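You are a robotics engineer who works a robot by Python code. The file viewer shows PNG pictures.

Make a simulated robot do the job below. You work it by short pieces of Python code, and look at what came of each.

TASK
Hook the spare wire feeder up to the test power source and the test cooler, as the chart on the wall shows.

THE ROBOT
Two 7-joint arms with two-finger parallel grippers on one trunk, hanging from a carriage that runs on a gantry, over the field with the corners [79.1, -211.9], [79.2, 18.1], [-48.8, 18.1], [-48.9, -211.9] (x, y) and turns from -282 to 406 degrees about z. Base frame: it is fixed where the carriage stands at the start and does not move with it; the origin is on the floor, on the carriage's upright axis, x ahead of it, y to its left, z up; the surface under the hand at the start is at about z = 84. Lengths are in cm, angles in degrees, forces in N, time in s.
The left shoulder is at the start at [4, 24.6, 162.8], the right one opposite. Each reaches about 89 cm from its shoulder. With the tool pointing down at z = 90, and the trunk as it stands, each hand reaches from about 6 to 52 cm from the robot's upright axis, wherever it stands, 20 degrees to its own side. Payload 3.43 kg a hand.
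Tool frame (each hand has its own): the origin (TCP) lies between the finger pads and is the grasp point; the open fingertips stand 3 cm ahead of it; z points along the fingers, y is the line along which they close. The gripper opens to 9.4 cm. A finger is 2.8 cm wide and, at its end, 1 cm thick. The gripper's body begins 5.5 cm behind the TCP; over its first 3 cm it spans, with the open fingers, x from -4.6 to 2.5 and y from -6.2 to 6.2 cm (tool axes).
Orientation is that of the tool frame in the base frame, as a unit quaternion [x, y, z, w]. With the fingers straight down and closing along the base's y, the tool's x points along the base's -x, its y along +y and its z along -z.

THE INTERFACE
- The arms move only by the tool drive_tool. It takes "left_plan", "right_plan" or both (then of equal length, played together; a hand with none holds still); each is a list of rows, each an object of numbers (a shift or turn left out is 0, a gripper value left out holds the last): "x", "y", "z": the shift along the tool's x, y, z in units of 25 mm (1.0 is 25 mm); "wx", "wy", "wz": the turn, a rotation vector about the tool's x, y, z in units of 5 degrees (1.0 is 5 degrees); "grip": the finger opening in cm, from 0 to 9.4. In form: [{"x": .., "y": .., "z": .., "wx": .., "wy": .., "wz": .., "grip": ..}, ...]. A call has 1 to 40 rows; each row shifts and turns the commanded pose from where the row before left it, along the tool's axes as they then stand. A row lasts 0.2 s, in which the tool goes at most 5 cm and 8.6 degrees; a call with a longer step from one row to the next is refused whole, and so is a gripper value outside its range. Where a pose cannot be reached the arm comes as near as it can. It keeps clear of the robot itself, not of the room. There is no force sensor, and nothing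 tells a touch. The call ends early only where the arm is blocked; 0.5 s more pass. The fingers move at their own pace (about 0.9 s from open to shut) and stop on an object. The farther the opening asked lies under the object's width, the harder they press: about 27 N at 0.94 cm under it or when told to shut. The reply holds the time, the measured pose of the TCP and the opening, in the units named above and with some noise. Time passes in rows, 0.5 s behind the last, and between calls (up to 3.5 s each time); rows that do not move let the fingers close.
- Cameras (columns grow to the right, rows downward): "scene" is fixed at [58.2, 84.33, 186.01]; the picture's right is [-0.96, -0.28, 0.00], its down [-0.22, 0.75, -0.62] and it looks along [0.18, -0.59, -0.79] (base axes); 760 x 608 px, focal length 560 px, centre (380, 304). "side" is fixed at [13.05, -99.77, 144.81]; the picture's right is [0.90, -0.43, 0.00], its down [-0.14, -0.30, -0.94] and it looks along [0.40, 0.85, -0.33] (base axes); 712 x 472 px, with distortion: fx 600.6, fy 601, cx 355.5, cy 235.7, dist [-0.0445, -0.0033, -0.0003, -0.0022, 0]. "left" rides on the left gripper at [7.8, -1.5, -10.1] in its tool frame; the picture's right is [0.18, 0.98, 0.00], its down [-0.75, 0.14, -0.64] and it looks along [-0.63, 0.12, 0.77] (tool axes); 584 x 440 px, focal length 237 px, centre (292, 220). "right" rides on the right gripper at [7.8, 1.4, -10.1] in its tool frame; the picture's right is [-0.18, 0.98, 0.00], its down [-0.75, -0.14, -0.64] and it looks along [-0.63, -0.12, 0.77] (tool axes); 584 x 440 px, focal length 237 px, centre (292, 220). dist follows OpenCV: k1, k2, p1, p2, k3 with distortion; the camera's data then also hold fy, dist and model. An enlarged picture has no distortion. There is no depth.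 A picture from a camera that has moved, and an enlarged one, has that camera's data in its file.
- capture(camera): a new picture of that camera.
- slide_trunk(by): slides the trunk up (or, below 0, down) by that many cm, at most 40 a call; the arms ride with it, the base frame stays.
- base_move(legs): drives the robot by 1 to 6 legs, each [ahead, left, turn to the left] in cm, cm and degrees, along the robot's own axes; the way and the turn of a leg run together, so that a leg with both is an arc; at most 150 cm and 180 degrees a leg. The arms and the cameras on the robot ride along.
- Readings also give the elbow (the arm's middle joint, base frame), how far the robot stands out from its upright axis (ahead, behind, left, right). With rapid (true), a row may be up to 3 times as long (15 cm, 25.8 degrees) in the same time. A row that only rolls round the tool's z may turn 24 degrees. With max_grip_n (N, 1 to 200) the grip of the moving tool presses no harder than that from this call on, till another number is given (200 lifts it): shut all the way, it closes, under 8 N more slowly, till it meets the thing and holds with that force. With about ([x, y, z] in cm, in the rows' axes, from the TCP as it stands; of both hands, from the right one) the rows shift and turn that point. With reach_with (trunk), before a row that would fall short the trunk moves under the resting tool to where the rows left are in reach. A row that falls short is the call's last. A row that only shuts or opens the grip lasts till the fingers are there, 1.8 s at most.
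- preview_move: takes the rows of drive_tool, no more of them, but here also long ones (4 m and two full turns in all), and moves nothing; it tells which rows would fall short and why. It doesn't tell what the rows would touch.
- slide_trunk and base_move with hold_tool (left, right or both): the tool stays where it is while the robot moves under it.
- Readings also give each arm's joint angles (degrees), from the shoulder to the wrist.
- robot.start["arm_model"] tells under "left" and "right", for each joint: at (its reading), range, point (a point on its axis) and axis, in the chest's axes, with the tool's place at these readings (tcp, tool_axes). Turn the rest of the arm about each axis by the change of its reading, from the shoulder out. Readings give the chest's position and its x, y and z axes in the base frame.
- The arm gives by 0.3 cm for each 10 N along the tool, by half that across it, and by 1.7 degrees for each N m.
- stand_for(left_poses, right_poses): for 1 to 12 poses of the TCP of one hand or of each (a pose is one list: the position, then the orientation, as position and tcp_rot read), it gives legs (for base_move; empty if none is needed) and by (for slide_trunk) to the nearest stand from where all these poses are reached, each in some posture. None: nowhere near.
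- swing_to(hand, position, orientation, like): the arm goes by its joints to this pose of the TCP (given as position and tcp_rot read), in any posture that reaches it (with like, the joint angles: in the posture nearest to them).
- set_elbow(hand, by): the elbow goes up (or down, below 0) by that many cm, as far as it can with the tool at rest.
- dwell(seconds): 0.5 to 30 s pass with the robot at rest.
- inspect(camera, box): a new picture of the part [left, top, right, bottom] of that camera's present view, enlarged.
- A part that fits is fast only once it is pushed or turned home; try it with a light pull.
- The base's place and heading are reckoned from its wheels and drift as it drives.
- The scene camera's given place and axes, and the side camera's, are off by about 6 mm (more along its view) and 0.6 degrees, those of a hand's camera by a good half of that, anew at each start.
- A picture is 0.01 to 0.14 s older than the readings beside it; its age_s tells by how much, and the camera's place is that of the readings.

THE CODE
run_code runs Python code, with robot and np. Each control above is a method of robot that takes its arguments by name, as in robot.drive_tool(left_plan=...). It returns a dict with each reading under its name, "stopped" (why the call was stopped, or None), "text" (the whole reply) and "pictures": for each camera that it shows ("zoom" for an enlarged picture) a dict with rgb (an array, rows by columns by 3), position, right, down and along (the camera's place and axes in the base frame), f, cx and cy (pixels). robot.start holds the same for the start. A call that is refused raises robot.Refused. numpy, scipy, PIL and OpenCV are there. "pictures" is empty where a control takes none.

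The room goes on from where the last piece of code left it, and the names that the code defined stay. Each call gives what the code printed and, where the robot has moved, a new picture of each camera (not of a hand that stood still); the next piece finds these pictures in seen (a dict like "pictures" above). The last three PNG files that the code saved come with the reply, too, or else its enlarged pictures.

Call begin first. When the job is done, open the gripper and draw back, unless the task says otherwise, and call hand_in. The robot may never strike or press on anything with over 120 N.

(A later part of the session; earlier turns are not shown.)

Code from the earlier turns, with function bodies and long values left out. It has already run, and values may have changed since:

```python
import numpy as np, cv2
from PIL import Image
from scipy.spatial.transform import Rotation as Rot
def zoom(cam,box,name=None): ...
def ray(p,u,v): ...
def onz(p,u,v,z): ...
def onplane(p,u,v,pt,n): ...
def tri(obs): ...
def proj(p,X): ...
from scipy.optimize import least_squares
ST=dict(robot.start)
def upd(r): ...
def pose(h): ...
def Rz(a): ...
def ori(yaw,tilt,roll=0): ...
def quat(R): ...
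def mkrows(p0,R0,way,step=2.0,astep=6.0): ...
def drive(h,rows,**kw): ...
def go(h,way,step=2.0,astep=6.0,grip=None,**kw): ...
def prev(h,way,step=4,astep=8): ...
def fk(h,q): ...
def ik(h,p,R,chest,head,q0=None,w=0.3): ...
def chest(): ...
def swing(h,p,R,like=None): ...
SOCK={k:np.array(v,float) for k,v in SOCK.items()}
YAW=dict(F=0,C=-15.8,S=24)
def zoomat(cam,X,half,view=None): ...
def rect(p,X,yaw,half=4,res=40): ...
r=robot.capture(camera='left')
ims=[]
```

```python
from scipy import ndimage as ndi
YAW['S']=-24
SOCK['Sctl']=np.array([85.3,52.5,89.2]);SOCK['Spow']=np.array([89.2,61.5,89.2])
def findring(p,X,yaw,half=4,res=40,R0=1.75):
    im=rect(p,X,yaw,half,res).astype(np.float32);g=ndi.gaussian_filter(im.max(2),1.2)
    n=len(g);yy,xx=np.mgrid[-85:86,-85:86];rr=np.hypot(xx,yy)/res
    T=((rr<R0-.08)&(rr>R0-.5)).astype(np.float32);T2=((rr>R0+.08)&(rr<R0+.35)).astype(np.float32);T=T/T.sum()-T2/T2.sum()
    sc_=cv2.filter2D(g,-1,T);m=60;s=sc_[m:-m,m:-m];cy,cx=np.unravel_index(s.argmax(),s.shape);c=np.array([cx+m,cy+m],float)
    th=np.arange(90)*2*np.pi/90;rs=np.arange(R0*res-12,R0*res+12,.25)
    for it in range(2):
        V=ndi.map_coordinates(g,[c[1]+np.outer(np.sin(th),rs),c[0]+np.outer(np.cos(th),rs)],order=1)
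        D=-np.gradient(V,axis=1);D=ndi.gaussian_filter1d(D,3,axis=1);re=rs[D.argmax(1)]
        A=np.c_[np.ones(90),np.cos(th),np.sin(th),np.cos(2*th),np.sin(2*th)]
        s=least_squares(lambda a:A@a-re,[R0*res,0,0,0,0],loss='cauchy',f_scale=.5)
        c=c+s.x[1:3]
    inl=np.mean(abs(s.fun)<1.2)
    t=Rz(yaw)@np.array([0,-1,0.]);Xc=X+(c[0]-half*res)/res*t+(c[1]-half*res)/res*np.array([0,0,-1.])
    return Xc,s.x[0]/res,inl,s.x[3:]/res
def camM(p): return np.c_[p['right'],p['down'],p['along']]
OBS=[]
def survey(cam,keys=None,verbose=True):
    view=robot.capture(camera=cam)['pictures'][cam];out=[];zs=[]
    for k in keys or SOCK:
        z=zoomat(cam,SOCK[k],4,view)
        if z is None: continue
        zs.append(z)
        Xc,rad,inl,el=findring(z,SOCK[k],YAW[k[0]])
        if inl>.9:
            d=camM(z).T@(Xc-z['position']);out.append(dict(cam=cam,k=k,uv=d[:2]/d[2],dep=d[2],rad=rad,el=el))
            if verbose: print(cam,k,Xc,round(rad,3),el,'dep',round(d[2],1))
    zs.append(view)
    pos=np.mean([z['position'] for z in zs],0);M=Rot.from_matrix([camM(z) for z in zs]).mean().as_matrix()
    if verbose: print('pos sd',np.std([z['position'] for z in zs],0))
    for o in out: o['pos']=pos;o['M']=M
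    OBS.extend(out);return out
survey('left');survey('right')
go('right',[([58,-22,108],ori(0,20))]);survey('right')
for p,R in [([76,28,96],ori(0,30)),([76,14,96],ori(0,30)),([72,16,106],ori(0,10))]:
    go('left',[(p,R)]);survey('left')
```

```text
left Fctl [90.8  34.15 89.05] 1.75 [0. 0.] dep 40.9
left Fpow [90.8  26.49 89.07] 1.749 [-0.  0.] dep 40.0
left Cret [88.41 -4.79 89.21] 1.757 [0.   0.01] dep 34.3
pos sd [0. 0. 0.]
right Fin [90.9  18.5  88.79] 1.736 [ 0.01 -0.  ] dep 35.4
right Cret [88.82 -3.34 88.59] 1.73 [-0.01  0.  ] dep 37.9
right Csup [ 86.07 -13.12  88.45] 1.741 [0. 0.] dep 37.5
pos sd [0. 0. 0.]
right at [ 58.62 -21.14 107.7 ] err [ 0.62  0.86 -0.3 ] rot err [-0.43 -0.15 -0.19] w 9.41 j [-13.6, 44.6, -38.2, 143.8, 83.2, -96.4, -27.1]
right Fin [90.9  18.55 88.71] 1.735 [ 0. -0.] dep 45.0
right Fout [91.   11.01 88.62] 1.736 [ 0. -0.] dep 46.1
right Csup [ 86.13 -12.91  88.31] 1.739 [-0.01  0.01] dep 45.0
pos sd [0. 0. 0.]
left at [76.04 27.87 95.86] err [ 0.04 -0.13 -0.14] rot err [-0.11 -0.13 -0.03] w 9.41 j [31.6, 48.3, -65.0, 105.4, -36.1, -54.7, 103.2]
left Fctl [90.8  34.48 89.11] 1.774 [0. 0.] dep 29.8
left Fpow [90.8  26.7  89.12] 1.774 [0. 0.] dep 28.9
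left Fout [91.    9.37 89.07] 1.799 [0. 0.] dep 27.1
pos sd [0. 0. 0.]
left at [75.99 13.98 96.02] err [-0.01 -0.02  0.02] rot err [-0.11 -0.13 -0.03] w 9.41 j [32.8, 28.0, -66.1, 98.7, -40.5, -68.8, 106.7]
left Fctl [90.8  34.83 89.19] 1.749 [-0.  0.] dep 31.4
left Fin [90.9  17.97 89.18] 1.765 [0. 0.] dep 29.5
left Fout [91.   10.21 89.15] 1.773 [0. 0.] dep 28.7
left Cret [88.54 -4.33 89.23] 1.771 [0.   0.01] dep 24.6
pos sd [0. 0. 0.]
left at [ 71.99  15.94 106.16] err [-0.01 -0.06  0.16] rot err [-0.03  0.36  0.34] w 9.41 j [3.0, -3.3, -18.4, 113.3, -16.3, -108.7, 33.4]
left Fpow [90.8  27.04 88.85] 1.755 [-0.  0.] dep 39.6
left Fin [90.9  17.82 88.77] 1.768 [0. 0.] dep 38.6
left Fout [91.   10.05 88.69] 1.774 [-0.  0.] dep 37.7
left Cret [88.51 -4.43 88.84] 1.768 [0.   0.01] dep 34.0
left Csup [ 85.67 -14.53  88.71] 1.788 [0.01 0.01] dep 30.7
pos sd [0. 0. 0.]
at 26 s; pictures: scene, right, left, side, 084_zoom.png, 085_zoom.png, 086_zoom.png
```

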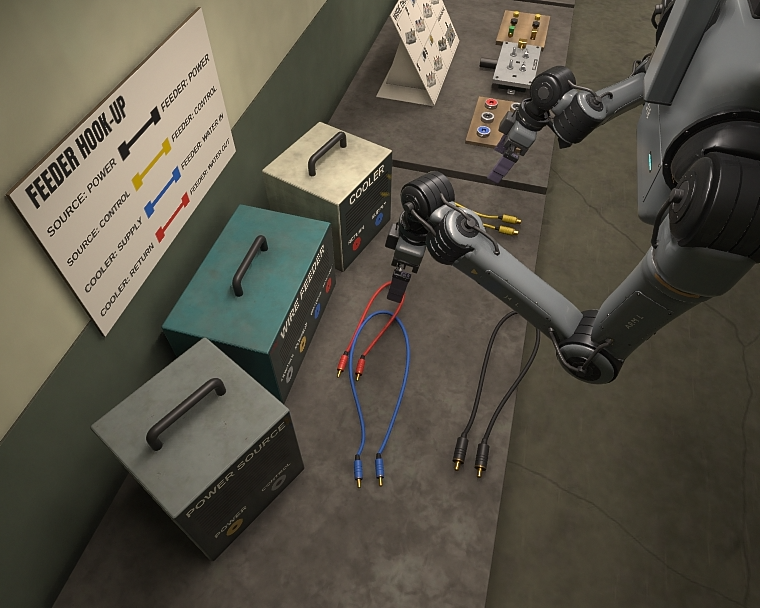

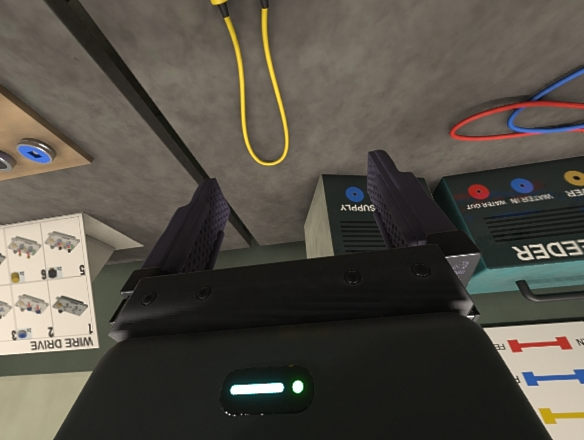

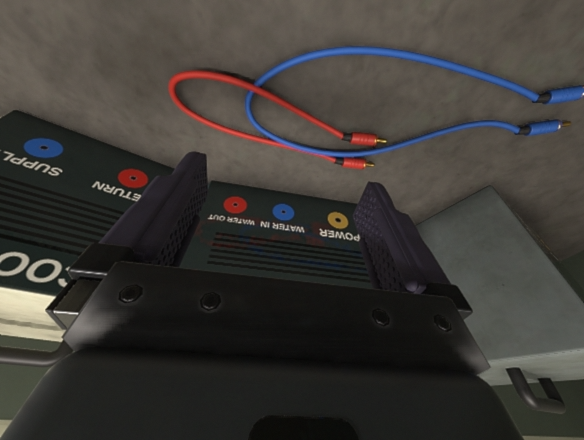

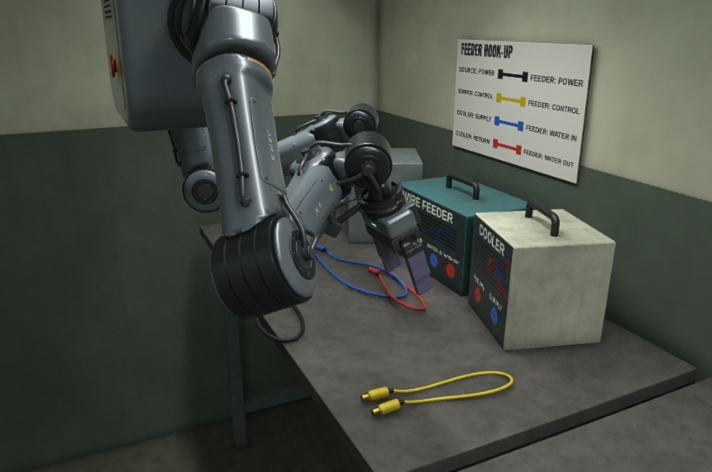

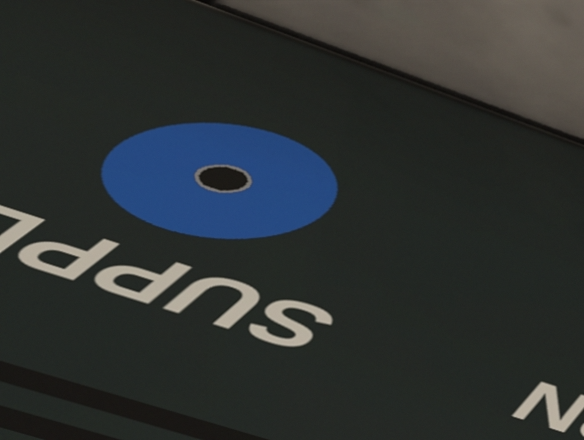

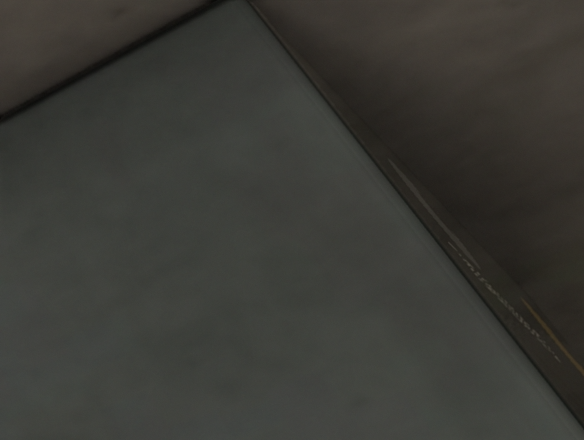

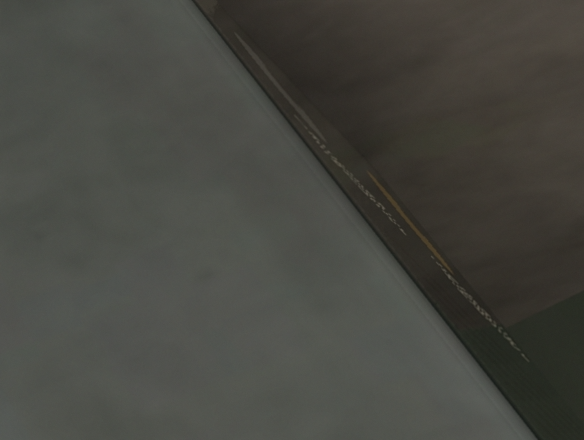

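```python
import time
def avgpose(h,n=6):
    ps=[];qs=[]
    for i in range(n):
        upd(robot.dwell(seconds=0.5));ps.append(ST[h+'_position']);qs.append(ST[h+'_tcp_rot'])
    Rm=Rot.from_quat(qs).mean()
    return np.mean(ps,0),Rm.as_matrix(),np.std(ps,0),np.degrees((Rot.from_quat(qs)*Rm.inv()).as_rotvec()).std(0)
t=time.time();print(avgpose('left',10),time.time()-t)
print(ST['left_elbow'],ST['chest position'],ST['left_tcp_rot'])
v=robot.capture(camera='left')['pictures']['left'];p,R=pose('left')
print(R.T@(v['position']-p),R.T@camM(v))
```

```text
(array([ 72.  ,  15.94, 106.15]), array([[-0.99, -0.01,  0.17],
       [-0.01,  1.  ,  0.  ],
       [-0.17, -0.  , -0.99]]), array([0., 0., 0.]), array([0., 0., 0.])) 5.008618116378784
[37.43, 27.95, 111.1] [29.15, 6.21, 144.82] [-0.003, 0.996, 0.0, 0.085]
[  7.85  -1.26 -10.11] [[ 0.18 -0.75 -0.63]
 [ 0.98  0.14  0.12]
 [-0.   -0.64  0.77]]
at 31 s; pictures: scene, side
```

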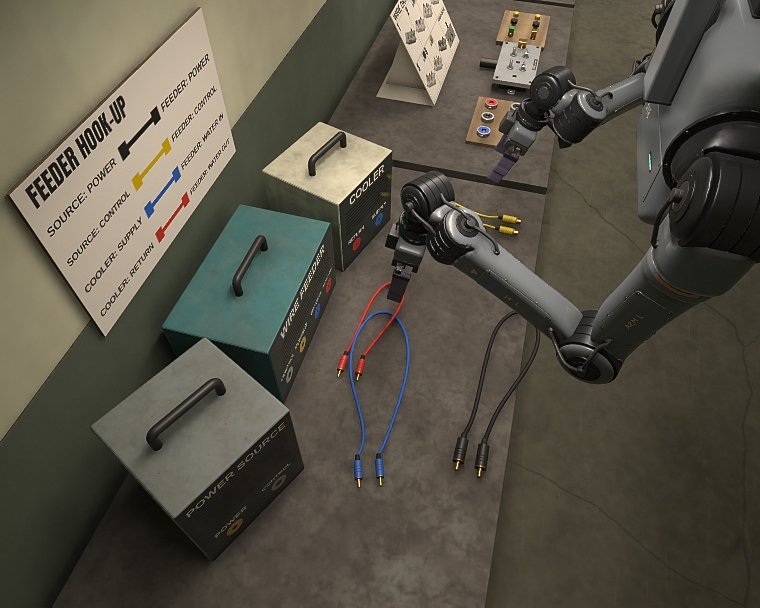

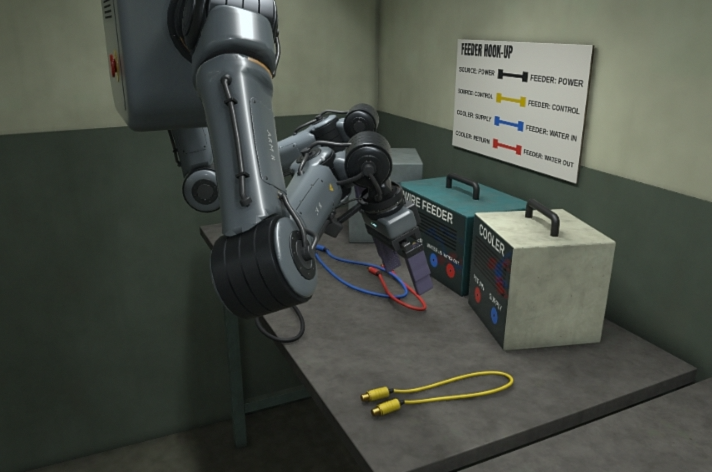

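```python
LOG=[]
def sv(h,verbose=False):
    o=survey(h,verbose=verbose);p,R=pose(h)
    for a in o: a['tp']=p;a['tR']=R;a['q']=ST[h+'_joint angles']
    if o: print('   ',[a['k'] for a in o],'cam in tool',R.T@(o[0]['pos']-p),np.degrees(Rot.from_matrix(R.T@o[0]['M']).as_rotvec()),'elbow',ST[h+'_elbow'])
    return o
upd(robot.set_elbow(hand='left',by=10));print(ST['left_elbow'])
for p,R in [([72,16,102],ori(-20,25)),([80,20,96],ori(0,30)),([74,26,100],ori(30,25)),([74,30,100],ori(0,25,20)),([72,36,100],ori(-30,25)),([72,34,102],ori(0,25,-20)),([72,50,100],ori(-20,25)),([70,62,100],ori(-24,25)),([77,62,96],ori(-24,30)),([70,56,104],ori(0,15))]:
    r=go('left',[(p,R)])
    if r['stopped']:break
    sv('left')
```

```text
[40.74, 33.75, 111.8]
left at [ 71.94  16.17 102.03] err [-0.06  0.17  0.03] rot err [ 0.32 -0.05 -0.11] w 9.41 j [-6.9, 3.8, -23.8, 116.4, 9.8, -83.6, -6.3]
    ['Fctl', 'Fin', 'Fout', 'Csup'] cam in tool [  7.8   -1.46 -10.07] [-33.2  -27.75  75.94] elbow [31.51, 31.55, 110.9]
left at [79.83 19.94 95.95] err [-0.17 -0.06 -0.05] rot err [-0.03  0.09  0.11] w 9.41 j [1.8, 4.9, -25.1, 97.4, 20.6, -68.5, 5.1]
    ['Fin'] cam in tool [  7.73  -1.52 -10.13] [-33.2  -27.63  75.73] elbow [36.89, 32.25, 110.95]
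left at [ 74.07  25.98 100.11] err [ 0.07 -0.02  0.11] rot err [-0.17 -0.16 -0.13] w 9.41 j [12.4, 26.0, -50.1, 107.9, 53.9, -91.8, 27.0]
    ['Fctl', 'Fpow', 'Fin', 'Fout'] cam in tool [  7.77  -1.53 -10.06] [-33.18 -27.46  75.89] elbow [41.62, 43.62, 114.69]
left at [ 74.05  30.   100.  ] err [0.05 0.   0.  ] rot err [0.3  0.11 0.03] w 9.41 j [13.4, 35.4, -53.8, 110.3, 39.9, -89.5, 10.6]
    ['Fctl', 'Fpow', 'Fout'] cam in tool [  7.8   -1.44 -10.14] [-33.27 -27.55  75.88] elbow [41.33, 48.48, 116.87]
left at [72.09 35.95 99.94] err [ 0.09 -0.05 -0.06] rot err [-0.21 -0.31  0.04] w 9.41 j [0.4, 44.0, -9.9, 109.6, -67.5, -39.6, 65.1]
    ['Fctl', 'Fpow', 'Fin'] cam in tool [  7.76  -1.44 -10.18] [-33.12 -27.68  76.06] elbow [35.9, 53.79, 119.84]
left at [ 71.93  34.   101.98] err [-0.07  0.   -0.02] rot err [0.05 0.15 0.03] w 9.41 j [-3.9, 38.4, -1.6, 112.9, -69.2, -37.6, 96.5]
    ['Fctl', 'Fpow', 'Fout', 'Cret'] cam in tool [  7.84  -1.44 -10.11] [-33.24 -27.41  75.87] elbow [34.31, 51.82, 117.91]
left at [71.91 49.91 99.89] err [-0.09 -0.09 -0.11] rot err [-0.08  0.27 -0.2 ] w 9.41 j [-8.2, 52.9, 3.2, 100.7, -63.5, -28.1, 61.6]
    ['Fctl'] cam in tool [  7.67  -1.25 -10.12] [-33.38 -27.49  75.96] elbow [32.99, 57.85, 124.29]
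left at [ 70.13  62.07 100.07] err [0.13 0.07 0.07] rot err [-0.19 -0.11  0.2 ] w 9.41 j [-12.8, 60.4, 10.5, 84.9, -63.0, -11.7, 46.0]
    ['Sctl'] cam in tool [  7.9   -1.39 -10.25] [-33.16 -27.54  75.98] elbow [32.08, 60.58, 128.18]
left at [77.13 61.84 96.02] err [ 0.13 -0.16  0.02] rot err [0.2  0.09 0.14] w 9.41 j [7.7, 53.6, -4.4, 66.5, -58.2, -11.1, 34.4]
    ['Fpow', 'Sctl'] cam in tool [  7.96  -1.38 -10.24] [-33.14 -27.75  75.9 ] elbow [38.46, 57.93, 125.05]
left at [ 69.88  56.39 103.84] err [-0.12  0.39 -0.16] rot err [ 0.16 -0.06 -0.33] w 9.41 j [-4.3, 63.8, 1.0, 100.3, -74.2, -27.8, 91.0]
    ['Fctl', 'Fpow'] cam in tool [  7.8   -1.52 -10.11] [-33.37 -27.61  75.89] elbow [34.72, 61.27, 129.79]
at 51 s; pictures: scene, left, side, 179_zoom.png, 180_zoom.png, 181_zoom.png
```

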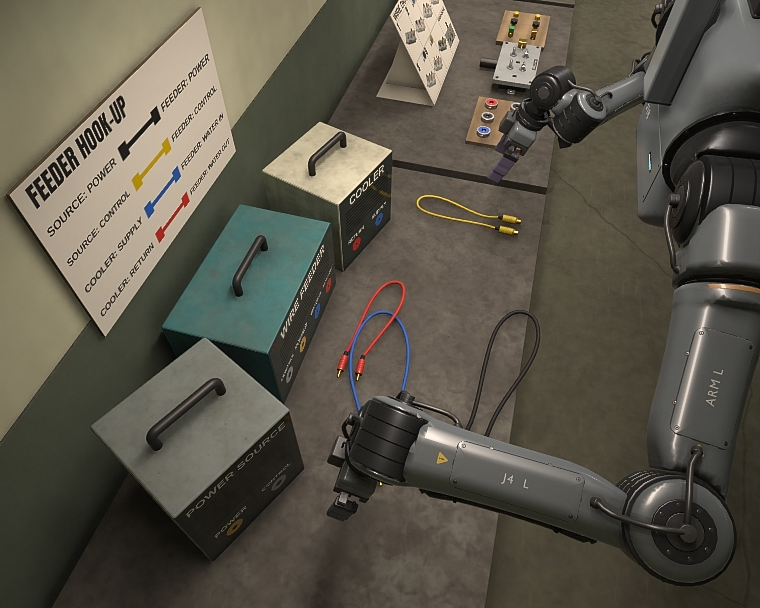

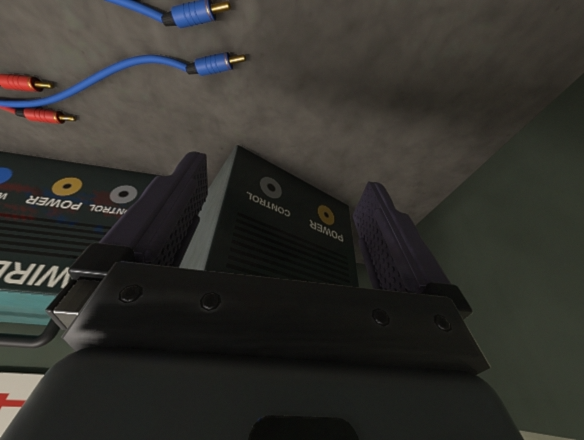

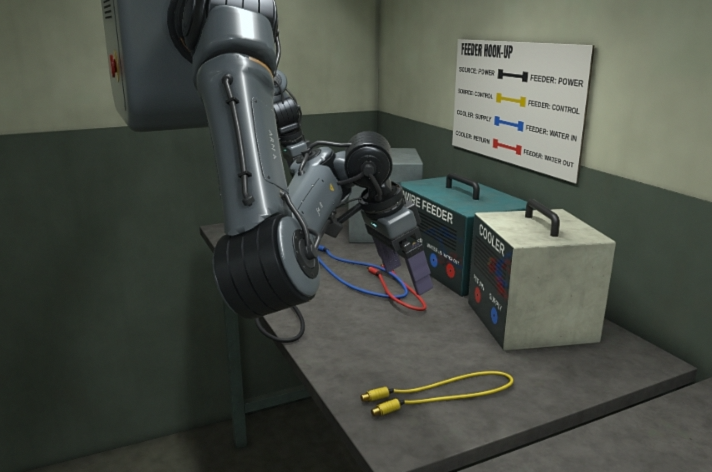

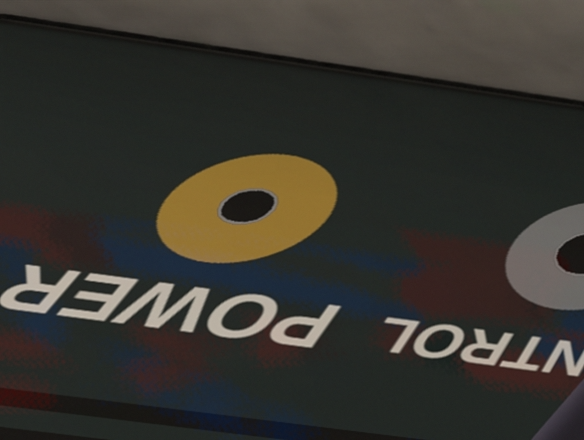

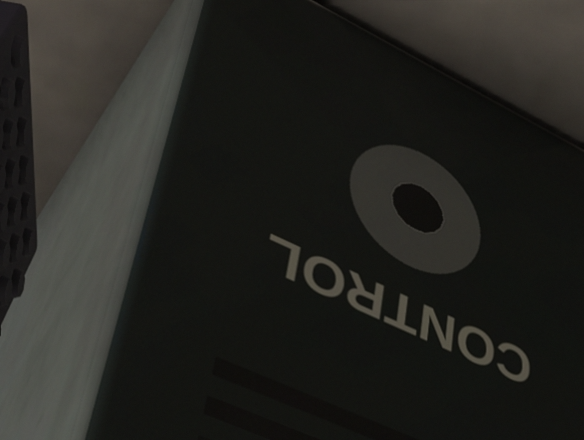

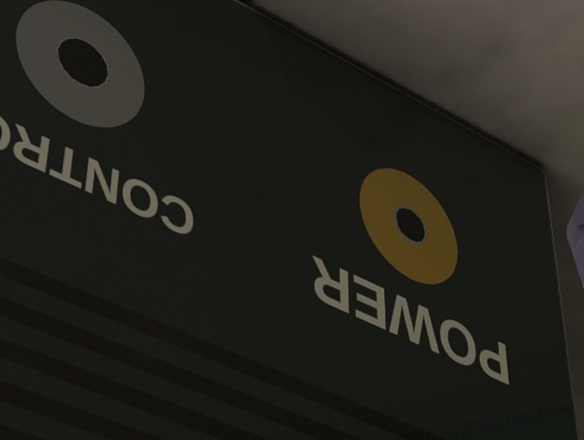

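```python
def BA(obs,verbose=True):
    ks=sorted(set(o['k'] for o in obs));cams=['left','right']
    x0=np.r_[np.concatenate([SOCK[k] for k in ks]),np.zeros(12),1.75];n=3*len(ks)
    def f(x,full=False):
        r=[]
        for o in obs:
            X=x[3*ks.index(o['k']):][:3];c=x[n+6*cams.index(o['cam']):][:6]
            d=Rot.from_rotvec(np.radians(c[3:])).as_matrix().T@(o['M'].T@(X-o['pos'])-c[:3])
            r.append(np.r_[(d[:2]/d[2]-o['uv'])*d[2],(o['rad']/o['dep']*d[2]-x[-1])/1.75*d[2]*.4])
        r=np.array(r)
        if full: return r
        return np.r_[r.ravel()/.06,x[n:n+12]/.4,(x[:n]-x0[:n])/10]
    s=least_squares(f,x0,loss='soft_l1');r=f(s.x,True);sd=np.sqrt(np.diag(np.linalg.inv(s.jac.T@s.jac)))
    if verbose:
        for i,k in enumerate(ks): print(k,s.x[3*i:3*i+3],sd[3*i:3*i+3])
        print('left',s.x[n:n+6],sd[n:n+6],'\nright',s.x[n+6:n+12],sd[n+6:n+12],'rad',s.x[-1],'rms',r.std(0))
    return {k:s.x[3*i:3*i+3] for i,k in enumerate(ks)},dict(left=s.x[n:n+6],right=s.x[n+6:n+12]),r
S2,CAL,res=BA(OBS)
for o,r in zip(OBS,res): print(o['cam'],o['k'],o['pos'],r)
```

```text
Cret [87.97 -3.53 89.02] [0.1  0.09 0.11]
Csup [ 85.05 -13.17  88.96] [0.09 0.1  0.11]
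Fctl [90.11 34.46 88.96] [0.05 0.07 0.08]
Fin [90.01 17.97 89.08] [0.07 0.07 0.09]
Fout [90.11 10.47 89.04] [0.07 0.07 0.09]
Fpow [90.11 26.94 88.98] [0.06 0.07 0.08]
Sctl [83.8  55.54 88.99] [0.11 0.08 0.13]
left [-0.01 -0.41  0.42 -0.02  0.52  0.01] [0.08 0.13 0.05 0.16 0.1  0.07] 
right [-0.24 -0.13 -0.37 -0.15  0.   -0.11] [0.18 0.2  0.14 0.29 0.19 0.14] rad 1.7106795352569626 rms [0.05 0.13 0.05]
left Fctl [ 55.39  28.63 108.73] [ 0.08  0.05 -0.01]
left Fpow [ 55.39  28.63 108.73] [ 0.06  0.04 -0.04]
left Cret [ 55.39  28.63 108.73] [0.07 0.07 0.01]
right Fin [ 55.33  -5.68 108.67] [-0.1  -0.04  0.03]
right Cret [ 55.33  -5.68 108.67] [-0.01  0.03 -0.04]
right Csup [ 55.33  -5.68 108.67] [-0.04 -0.03 -0.03]
right Fin [ 47.91 -19.74 114.44] [ 0.04 -0.01  0.04]
right Fout [ 47.91 -19.74 114.44] [0.01 0.02 0.04]
right Csup [ 47.91 -19.74 114.44] [ 0.06  0.02 -0.04]
left Fctl [ 64.15  26.4  100.78] [ 0.   -0.    0.03]
left Fpow [ 64.15  26.4  100.78] [ 0.02 -0.    0.01]
left Fout [ 64.15  26.4  100.78] [0.06 0.02 0.01]
left Fctl [ 64.3   12.57 100.97] [ 0.02 -0.07 -0.06]
left Fin [ 64.3   12.57 100.97] [-0.   -0.05 -0.11]
left Fout [ 64.3   12.57 100.97] [-0.06 -0.07 -0.09]
left Cret [ 64.3   12.57 100.97] [-0.07 -0.07 -0.05]
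left Fpow [ 62.56  14.64 114.8 ] [-0.11  0.04  0.01]
left Fin [ 62.56  14.64 114.8 ] [-0.06  0.04 -0.01]
left Fout [ 62.56  14.64 114.8 ] [-0.08  0.07  0.  ]
left Cret [ 62.56  14.64 114.8 ] [-0.    0.14  0.03]
left Csup [ 62.56  14.64 114.8 ] [-0.03  0.05  0.07]
left Fctl [ 60.8   18.66 107.86] [-0.01 -0.04 -0.04]
left Fin [ 60.8   18.66 107.86] [-0.02 -0.02 -0.06]
left Fout [ 60.8   18.66 107.86] [-0.03 -0.01 -0.03]
left Csup [ 60.8   18.66 107.86] [ 0.01 -0.05  0.09]
left Fin [ 68.08  18.4  100.88] [ 0.06 -0.   -0.04]
left Fctl [ 65.02  19.05 105.94] [0.02 0.1  0.01]
left Fpow [ 65.02  19.05 105.94] [ 0.02  0.1  -0.03]
left Fin [ 65.02  19.05 105.94] [ 0.03  0.1  -0.05]
left Fout [ 65.02  19.05 105.94] [ 0.02  0.1  -0.03]
left Fctl [ 62.71  26.6  105.05] [-0.   -0.03  0.05]
left Fpow [ 62.71  26.6  105.05] [ 0.01 -0.05  0.01]
left Fout [ 62.71  26.6  105.05] [ 0.04 -0.06  0.01]
left Fctl [ 61.52  40.39 105.81] [0.04 0.03 0.07]
left Fpow [ 61.52  40.39 105.81] [0.05 0.04 0.06]
left Fin [ 61.52  40.39 105.81] [0.   0.06 0.06]
left Fctl [ 60.57  34.63 108.  ] [-0.08 -0.03  0.06]
left Fpow [ 60.57  34.63 108.  ] [-0.02 -0.15 -0.03]
left Fout [ 60.57  34.63 108.  ] [-0.02 -0.43 -0.13]
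left Cret [ 60.57  34.63 108.  ] [ 0.03 -0.65 -0.12]
left Fctl [ 60.97  52.62 105.87] [-0.01  0.02  0.06]
left Sctl [ 59.04  65.46 105.99] [-0.01  0.08 -0.01]
left Fpow [ 65.59  65.42 100.94] [ 0.01 -0.16  0.09]
left Sctl [ 65.59  65.42 100.94] [ 0.01 -0.08 -0.  ]
left Fctl [ 59.71  54.91 111.57] [-0.08 -0.03  0.02]
left Fpow [ 59.71  54.91 111.57] [-0.13 -0.02 -0.02]
at 51 s; pictures: none, as the robot has not moved
```

```python
SOCK.update(S2);SOCK['Spow']=SOCK['Sctl']+10*np.array([np.sin(np.radians(24)),np.cos(np.radians(24)),0])
def cal(p,cam):
    c=CAL[cam];M=camM(p);q=dict(p);q['position']=p['position']+M@c[:3];M=M@Rot.from_rotvec(np.radians(c[3:])).as_matrix()
    q['right'],q['down'],q['along']=M.T;return q
sv('left',True)
def cz(cam,X,half,name=None):
    z=zoomat(cam,np.array(X,float),half)
    if z is None: print('not in view');return
    if name: Image.fromarray(z['rgb']).save(name)
    return cal(z,cam) if cam in CAL else z
go('left',[([72,62,98],ori(-24,25))]);sv('left',True)
go('left',[([72,48,98],ori(0,0))]);sv('left',True)
B1=cz('left',[70,47,85],6,'a.png')
```

```text
left Fctl [90.11 34.06 89.51] 1.727 [0.01 0.  ] dep 34.9
left Fpow [90.11 26.47 89.51] 1.725 [0.01 0.  ] dep 34.0
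left Sctl [83.67 55.26 89.69] 1.687 [-0.01  0.02] dep 32.0
left Spow [87.63 64.15 89.92] 1.657 [-0.02  0.02] dep 36.1
pos sd [0. 0. 0.]
    ['Fctl', 'Fpow', 'Sctl', 'Spow'] cam in tool [  7.8   -1.52 -10.11] [-33.37 -27.61  75.89] elbow [34.72, 61.27, 129.79]
left at [71.93 61.81 98.06] err [-0.07 -0.19  0.06] rot err [-0.08 -0.24  0.12] w 9.41 j [-5.4, 62.5, -1.6, 80.2, -57.6, -8.9, 46.0]
left Fin [90.01 17.01 89.44] 1.749 [0.01 0.01] dep 43.8
left Fout [90.11  9.12 89.4 ] 1.758 [0.01 0.01] dep 45.9
left Sctl [83.66 55.23 89.46] 1.714 [-0.    0.01] dep 28.4
pos sd [0. 0. 0.]
    ['Fin', 'Fout', 'Sctl'] cam in tool [  7.77  -1.37 -10.21] [-33.13 -27.7   76.03] elbow [34.18, 61.06, 128.88]
left at [72.06 48.04 98.06] err [0.06 0.04 0.06] rot err [-0.11  0.23  0.11] w 9.41 j [30.3, 55.2, -39.3, 86.1, -84.1, -29.0, 104.6]
left Sctl [83.57 55.03 89.95] 1.645 [-0.02  0.03] dep 27.1
pos sd [0. 0. 0.]
    ['Sctl'] cam in tool [  7.88  -1.32 -10.07] [-33.24 -27.72  75.99] elbow [45.49, 57.4, 127.8]
at 55 s; pictures: scene, left, side, a.png
```

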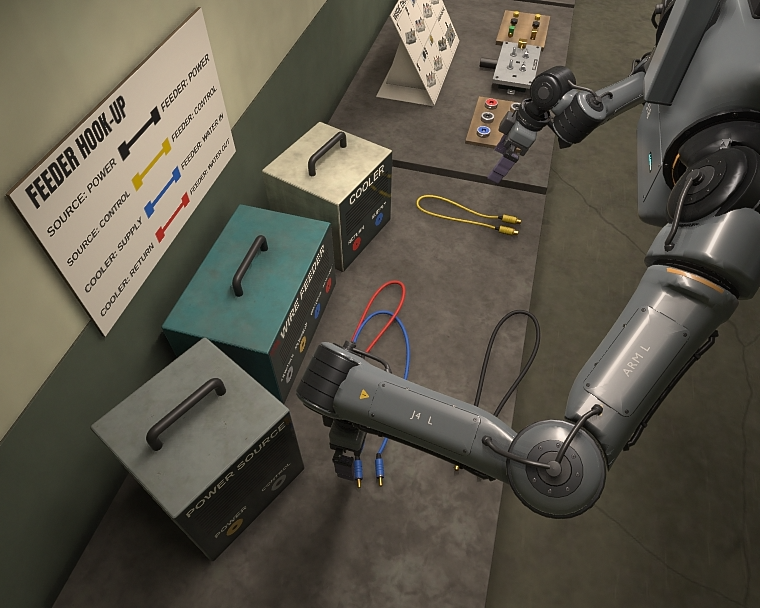

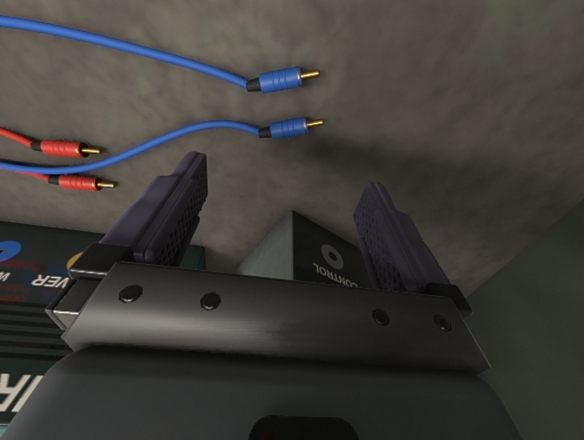

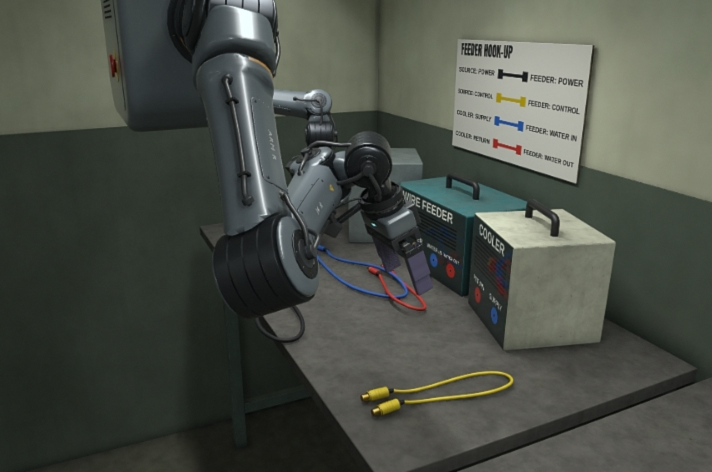

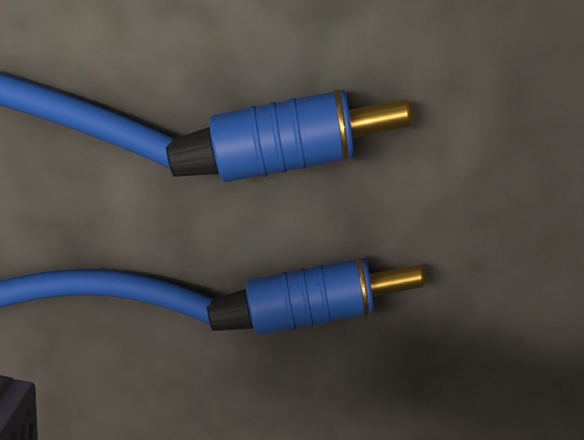

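```python
for nm,uv in dict(tip=(411,113),front=(350,123),back=(214,147),boot=(170,157),e1=(281,101),e2=(291,169),p1=(380,105),p2=(384,131),c1=(100,107),c2=(90,139),tip2=(425,276),front2=(370,285),back2=(251,306)).items(): print(nm,onz(B1,*uv,84.9))
S2,CAL,res=BA(OBS);SOCK.update(S2)
d=SOCK['Spow']-SOCK['Sctl'];print(np.degrees(np.arctan2(-d[0],d[1])),np.linalg.norm(d))
d=SOCK['Cret']-SOCK['Csup'];print(np.degrees(np.arctan2(-d[0],d[1])),np.linalg.norm(d))
go('left',[([79,27,100],ori(0,-5))])
B2=cz('left',[79,26,85],7,'a.png')
B3=cz('left',[79,16,85],16,'b.png')
```

```text
tip [66.83 49.6  84.9 ]
front [67.33 48.17 84.9 ]
back [68.49 44.91 84.9 ]
boot [68.92 43.84 84.9 ]
e1 [67.19 46.41 84.9 ]
e2 [68.61 46.9  84.9 ]
p1 [66.82 48.81 84.9 ]
p2 [67.33 49.04 84.9 ]
c1 [68.16 42.08 84.9 ]
c2 [68.9  41.84 84.9 ]
tip2 [70.52 51.   84.9 ]
front2 [71.05 49.55 84.9 ]
back2 [72.25 46.36 84.9 ]
Cret [87.96 -3.53 88.97] [0.09 0.08 0.1 ]
Csup [ 85.05 -13.18  88.91] [0.09 0.09 0.11]
Fctl [90.11 34.5  88.91] [0.05 0.06 0.07]
Fin [90.03 18.01 89.  ] [0.06 0.07 0.08]
Fout [90.1  10.48 88.98] [0.07 0.06 0.08]
Fpow [90.11 26.98 88.92] [0.06 0.07 0.08]
Sctl [83.92 55.53 88.86] [0.07 0.07 0.09]
Spow [88.58 64.81 88.6 ] [0.13 0.1  0.13]
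left [ 0.07 -0.51  0.41 -0.12  0.46 -0.  ] [0.08 0.11 0.05 0.13 0.08 0.05] 
right [-0.24 -0.18 -0.42 -0.15 -0.03 -0.12] [0.17 0.21 0.14 0.3  0.19 0.14] rad 1.7138842678991484 rms [0.05 0.12 0.06]
-26.62474517580302 10.384506605353556
-16.77444118893215 10.076883074079744
left at [78.94 27.03 99.86] err [-0.06  0.03 -0.14] rot err [-0.11 -0.3   0.12] w 9.41 j [69.4, 31.3, -90.2, 76.8, -78.5, -11.1, 134.2]
at 58 s; pictures: scene, left, side, a.png, b.png
```

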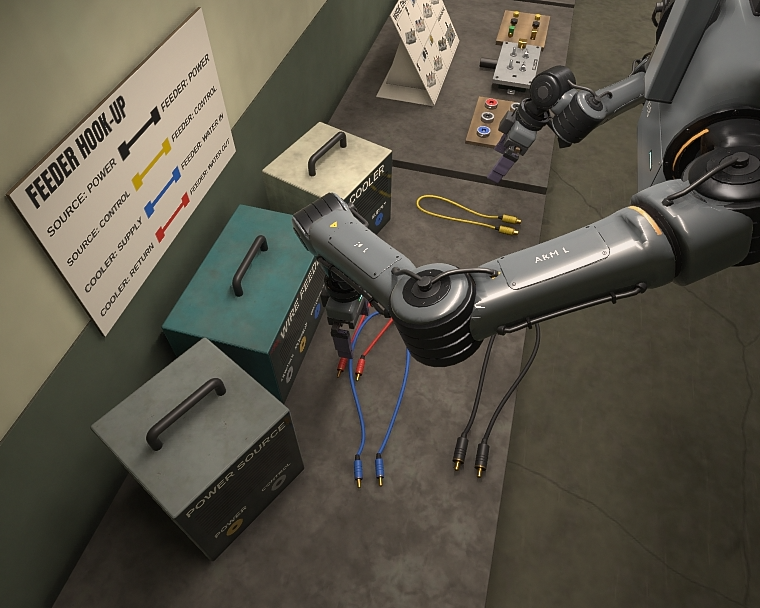

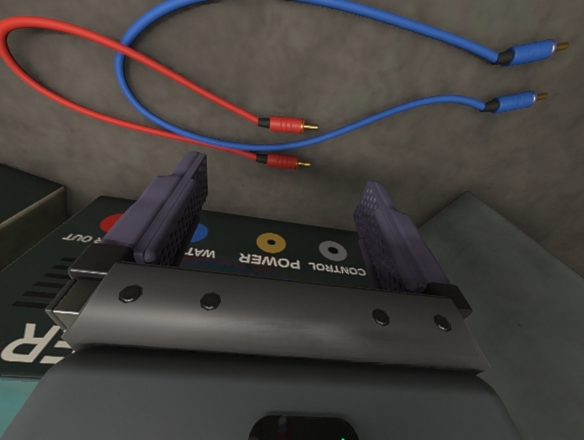

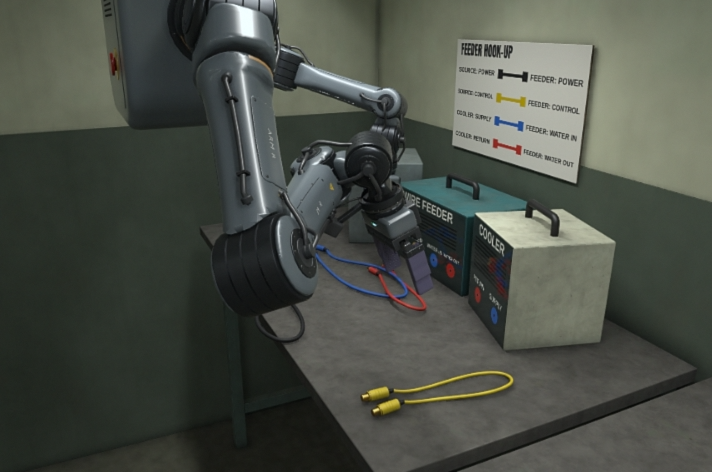

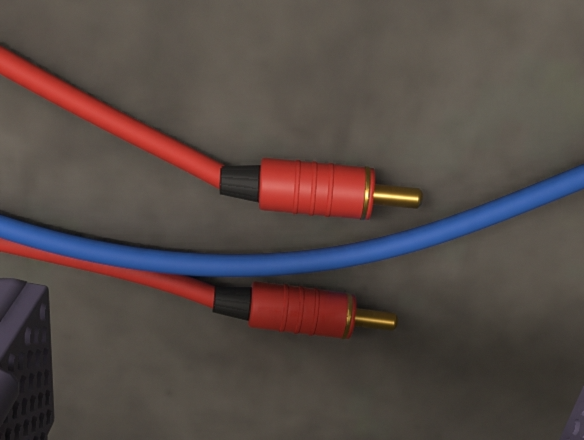

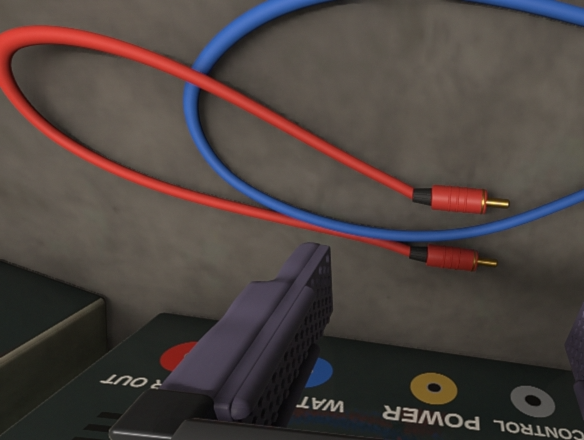

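```python
YAW['C']=-16.8;YAW['S']=-26.6
def plug_from(p,tip,back,z):
    a=onz(p,*tip,z);b=onz(p,*back,z);d=(a-b)/np.linalg.norm(a-b);print('tip',a,'back',b,'len',np.linalg.norm(a-b),'yaw',np.degrees(np.arctan2(d[1],d[0])));return a,b,d
rA=plug_from(B2,(421,198),(261,184),84.75);rB=plug_from(B2,(396,322),(252,304),84.75)
print('blue',onz(B2,300,263,84.4),onz(B2,250,265,84.4),onz(B2,350,253,84.4))
c,hd=chest()
for p,R in [([35,-32,100],ori(0,0)),([38,-30,105],ori(0,20)),([40,-30,110],ori(0,45))]:
    q,e,m,P=ik('right',p,R,c,hd);print(q.round(),e,m,P[3])
for p,R in [([81,26,95],ori(85,22)),([81,26,87.5],ori(85,22)),([85,-2.5,91.7],ori(-17,22))]:
    q,e,m,P=ik('left',p,R,c,hd,ST['left_joint angles']);print(q.round(),e,m,P[3])
print(prev('left',[([78,26,102],ori(0,15)),([80,26,98],ori(85,22))]))
```

```text
tip [77.28 29.98 84.75] back [77.79 25.09 84.75] len 4.917770079615231 yaw 95.887481999076
tip [81.33 30.17 84.75] back [81.59 25.32 84.75] len 4.855159979421345 yaw 93.04901904421578
blue [80.07 26.67 84.4 ] [80.43 25.08 84.4 ] [79.45 28.21 84.4 ]
[ -6. 102. -80. 141.  -5. -38.  96.] 0.005790493924759731 3.167831113190971 [ 34.57 -52.03 149.18]
[-66. 104. -51. 144.  61. -32.  59.] 2.021441762537791 2.842170943040401e-14 [ 39.65 -51.72 145.51]
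[  15.   91. -141.  144.   84.   -5.   37.] 1.332894385650365 2.842170943040401e-14 [ 31.54 -52.22 143.18]
[  25.   11.  -42.   75.   29. -100.   90.] 0.0027576743357410048 14.944720377462474 [ 49.09  35.42 115.34]
[ 24.   4. -38.  59.  31. -86.  86.] 0.0013425935010884923 27.02348968618037 [ 48.83  31.51 114.87]
[ 43.  -6. -62.  48. -33. -52.  74.] 0.0028602962066922493 17.050412961240696 [ 56.84  24.85 121.49]
left hand would fall short: row 8, 9, 10, 11, 12, 13, 14 (row 8: joint 5, 7 at its end (1 is at the shoulder); short by 0.3 cm and 7.0 degrees; another posture of the arm reaches the last pose; with reach_with the robot looks for a place from which the rows are in reach)
at 58 s; pictures: scene, side
```

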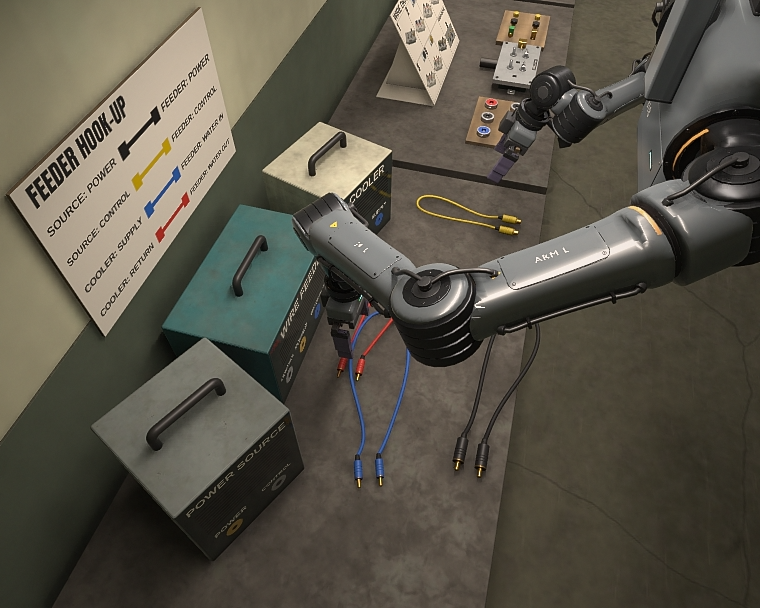

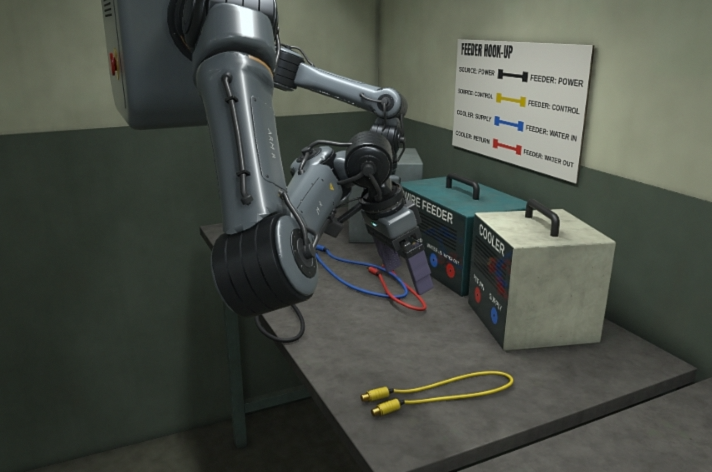

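```python
def fkw(h,q):
    c,hd=chest();p,R,P=fk(h,q);H=Rz(hd);return H@p+c,H@R,(H@P.T).T+c
for q in ([-45,15,0,95,0,-45,0],[-55,20,0,115,0,-60,0],[-60,20,0,110,0,-50,0],[-30,10,0,50,0,-20,0]):
    p,R,P=fkw('right',q);print(q,p,R[:,2],P[3],P[5])
```

```text
[-45, 15, 0, 95, 0, -45, 0] [ 40.1  -30.16  75.38] [ 0.1  -0.17 -0.98] [ 12.48 -27.21 119.63] [ 38.13 -27.01  94.01]
[-55, 20, 0, 115, 0, -60, 0] [ 38.77 -29.31  84.33] [ 0.03 -0.2  -0.98] [  9.14 -30.05 124.15] [ 38.21 -25.59 102.95]
[-60, 20, 0, 110, 0, -50, 0] [ 33.07 -29.9   81.74] [ 0.03 -0.17 -0.98] [  7.42 -30.07 126.35] [ 32.56 -26.66 100.45]
[-30, 10, 0, 50, 0, -20, 0] [ 29.19 -31.5   61.06] [ 0.01 -0.15 -0.99] [ 19.41 -24.28 114.52] [ 29.05 -28.65  79.84]
at 58 s; pictures: none, as the robot has not moved
```

```python
q=[-52,25,0,135,0,-75,0];p,R,P=fkw('right',q);print(p,P[3])
swing('right',p,R,q)
go('left',[([68,26,104],ori(0,15))])
c,hd=chest();q,e,m,P=ik('left',[68,26,102],ori(60,22),c,hd,[25,11,-42,75,29,-100,90]);print(q,e,m)
swing('left',[68,26,102],ori(60,22),q)
print(prev('left',[([80,24,96],ori(93,22)),([81.5,25.6,87.5],ori(93,22)),([80,24,96],ori(93,22)),([76,-1,94],ori(-17,22)),([85,-2.5,91.7],ori(-17,22))]))
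```

```text
[ 48.22 -26.65  96.49] [ 11.17 -32.77 123.61]
right [48.22, -26.56, 96.41] [-52.1, 24.3, 0.9, 135.6, -2.3, -75.4, 1.0] [11.19, -32.62, 123.0]
left at [ 68.03  26.18 104.1 ] err [0.03 0.18 0.1 ] rot err [ 0.03  0.18 -0.23] w 9.41 j [72.9, 47.4, -99.3, 121.6, -71.5, -35.2, 159.6]
[   6.72   27.56  -41.64  117.35   10.75 -108.47   91.28] 0.0046069257456458484 6.5263287919556205
left [67.92, 26.02, 102.01] [6.6, 27.4, -41.5, 117.3, 10.3, -108.6, 91.7] [38.61, 44.63, 114.05]
every row is in reach
at 65 s; pictures: scene, right, left, side
```

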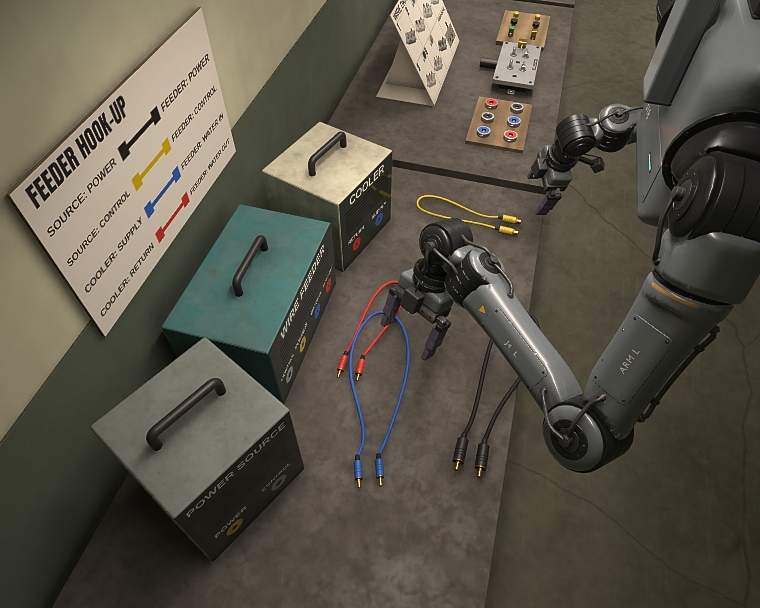

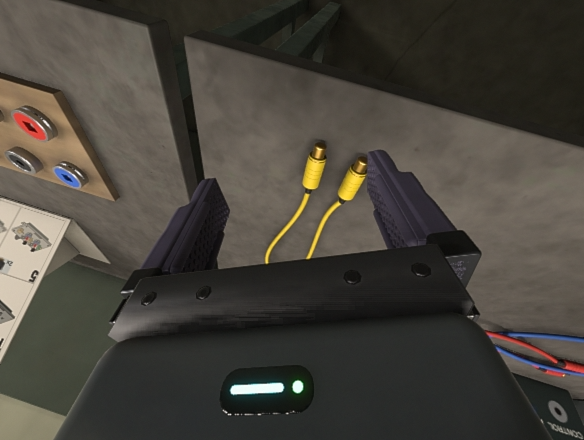

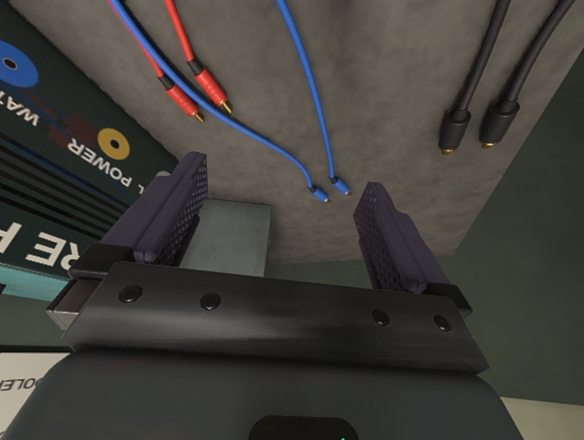

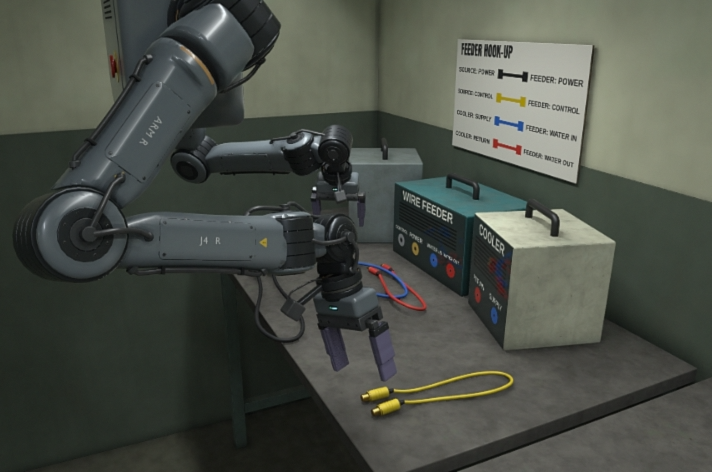

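```python
TILT=22
def dirv(yaw): return np.array([np.cos(np.radians(yaw)),np.sin(np.radians(yaw)),0])
UP=np.array([0,0,1.])
def grip(h,w,**kw):
    r=upd(robot.drive_tool(**{h+'_plan':[dict(grip=w)]},**kw));print('width',ST[h+'_width']);return r
yaw=96;G=rA[0]-4.5*dirv(yaw);G[2]=87.4;print(G)
go('left',[(G+8*UP,ori(yaw,TILT)),(G+3*UP,ori(yaw,TILT))],grip=2.3)
Za=cz('left',G-2*UP+2*dirv(yaw),5,'a.png')
Zb=cz('scene',G,7,'b.png')
Zc=cz('side',G,7,'c.png')
```

```text
[77.75 25.51 87.4 ]
left at [77.69 25.43 90.41] err [-0.06 -0.08  0.01] rot err [ 0.13 -0.07 -0.07] w 2.26 j [20.5, 9.4, -39.4, 72.7, 19.8, -98.1, 108.8]
at 67 s; pictures: scene, left, side, a.png, b.png, c.png
```

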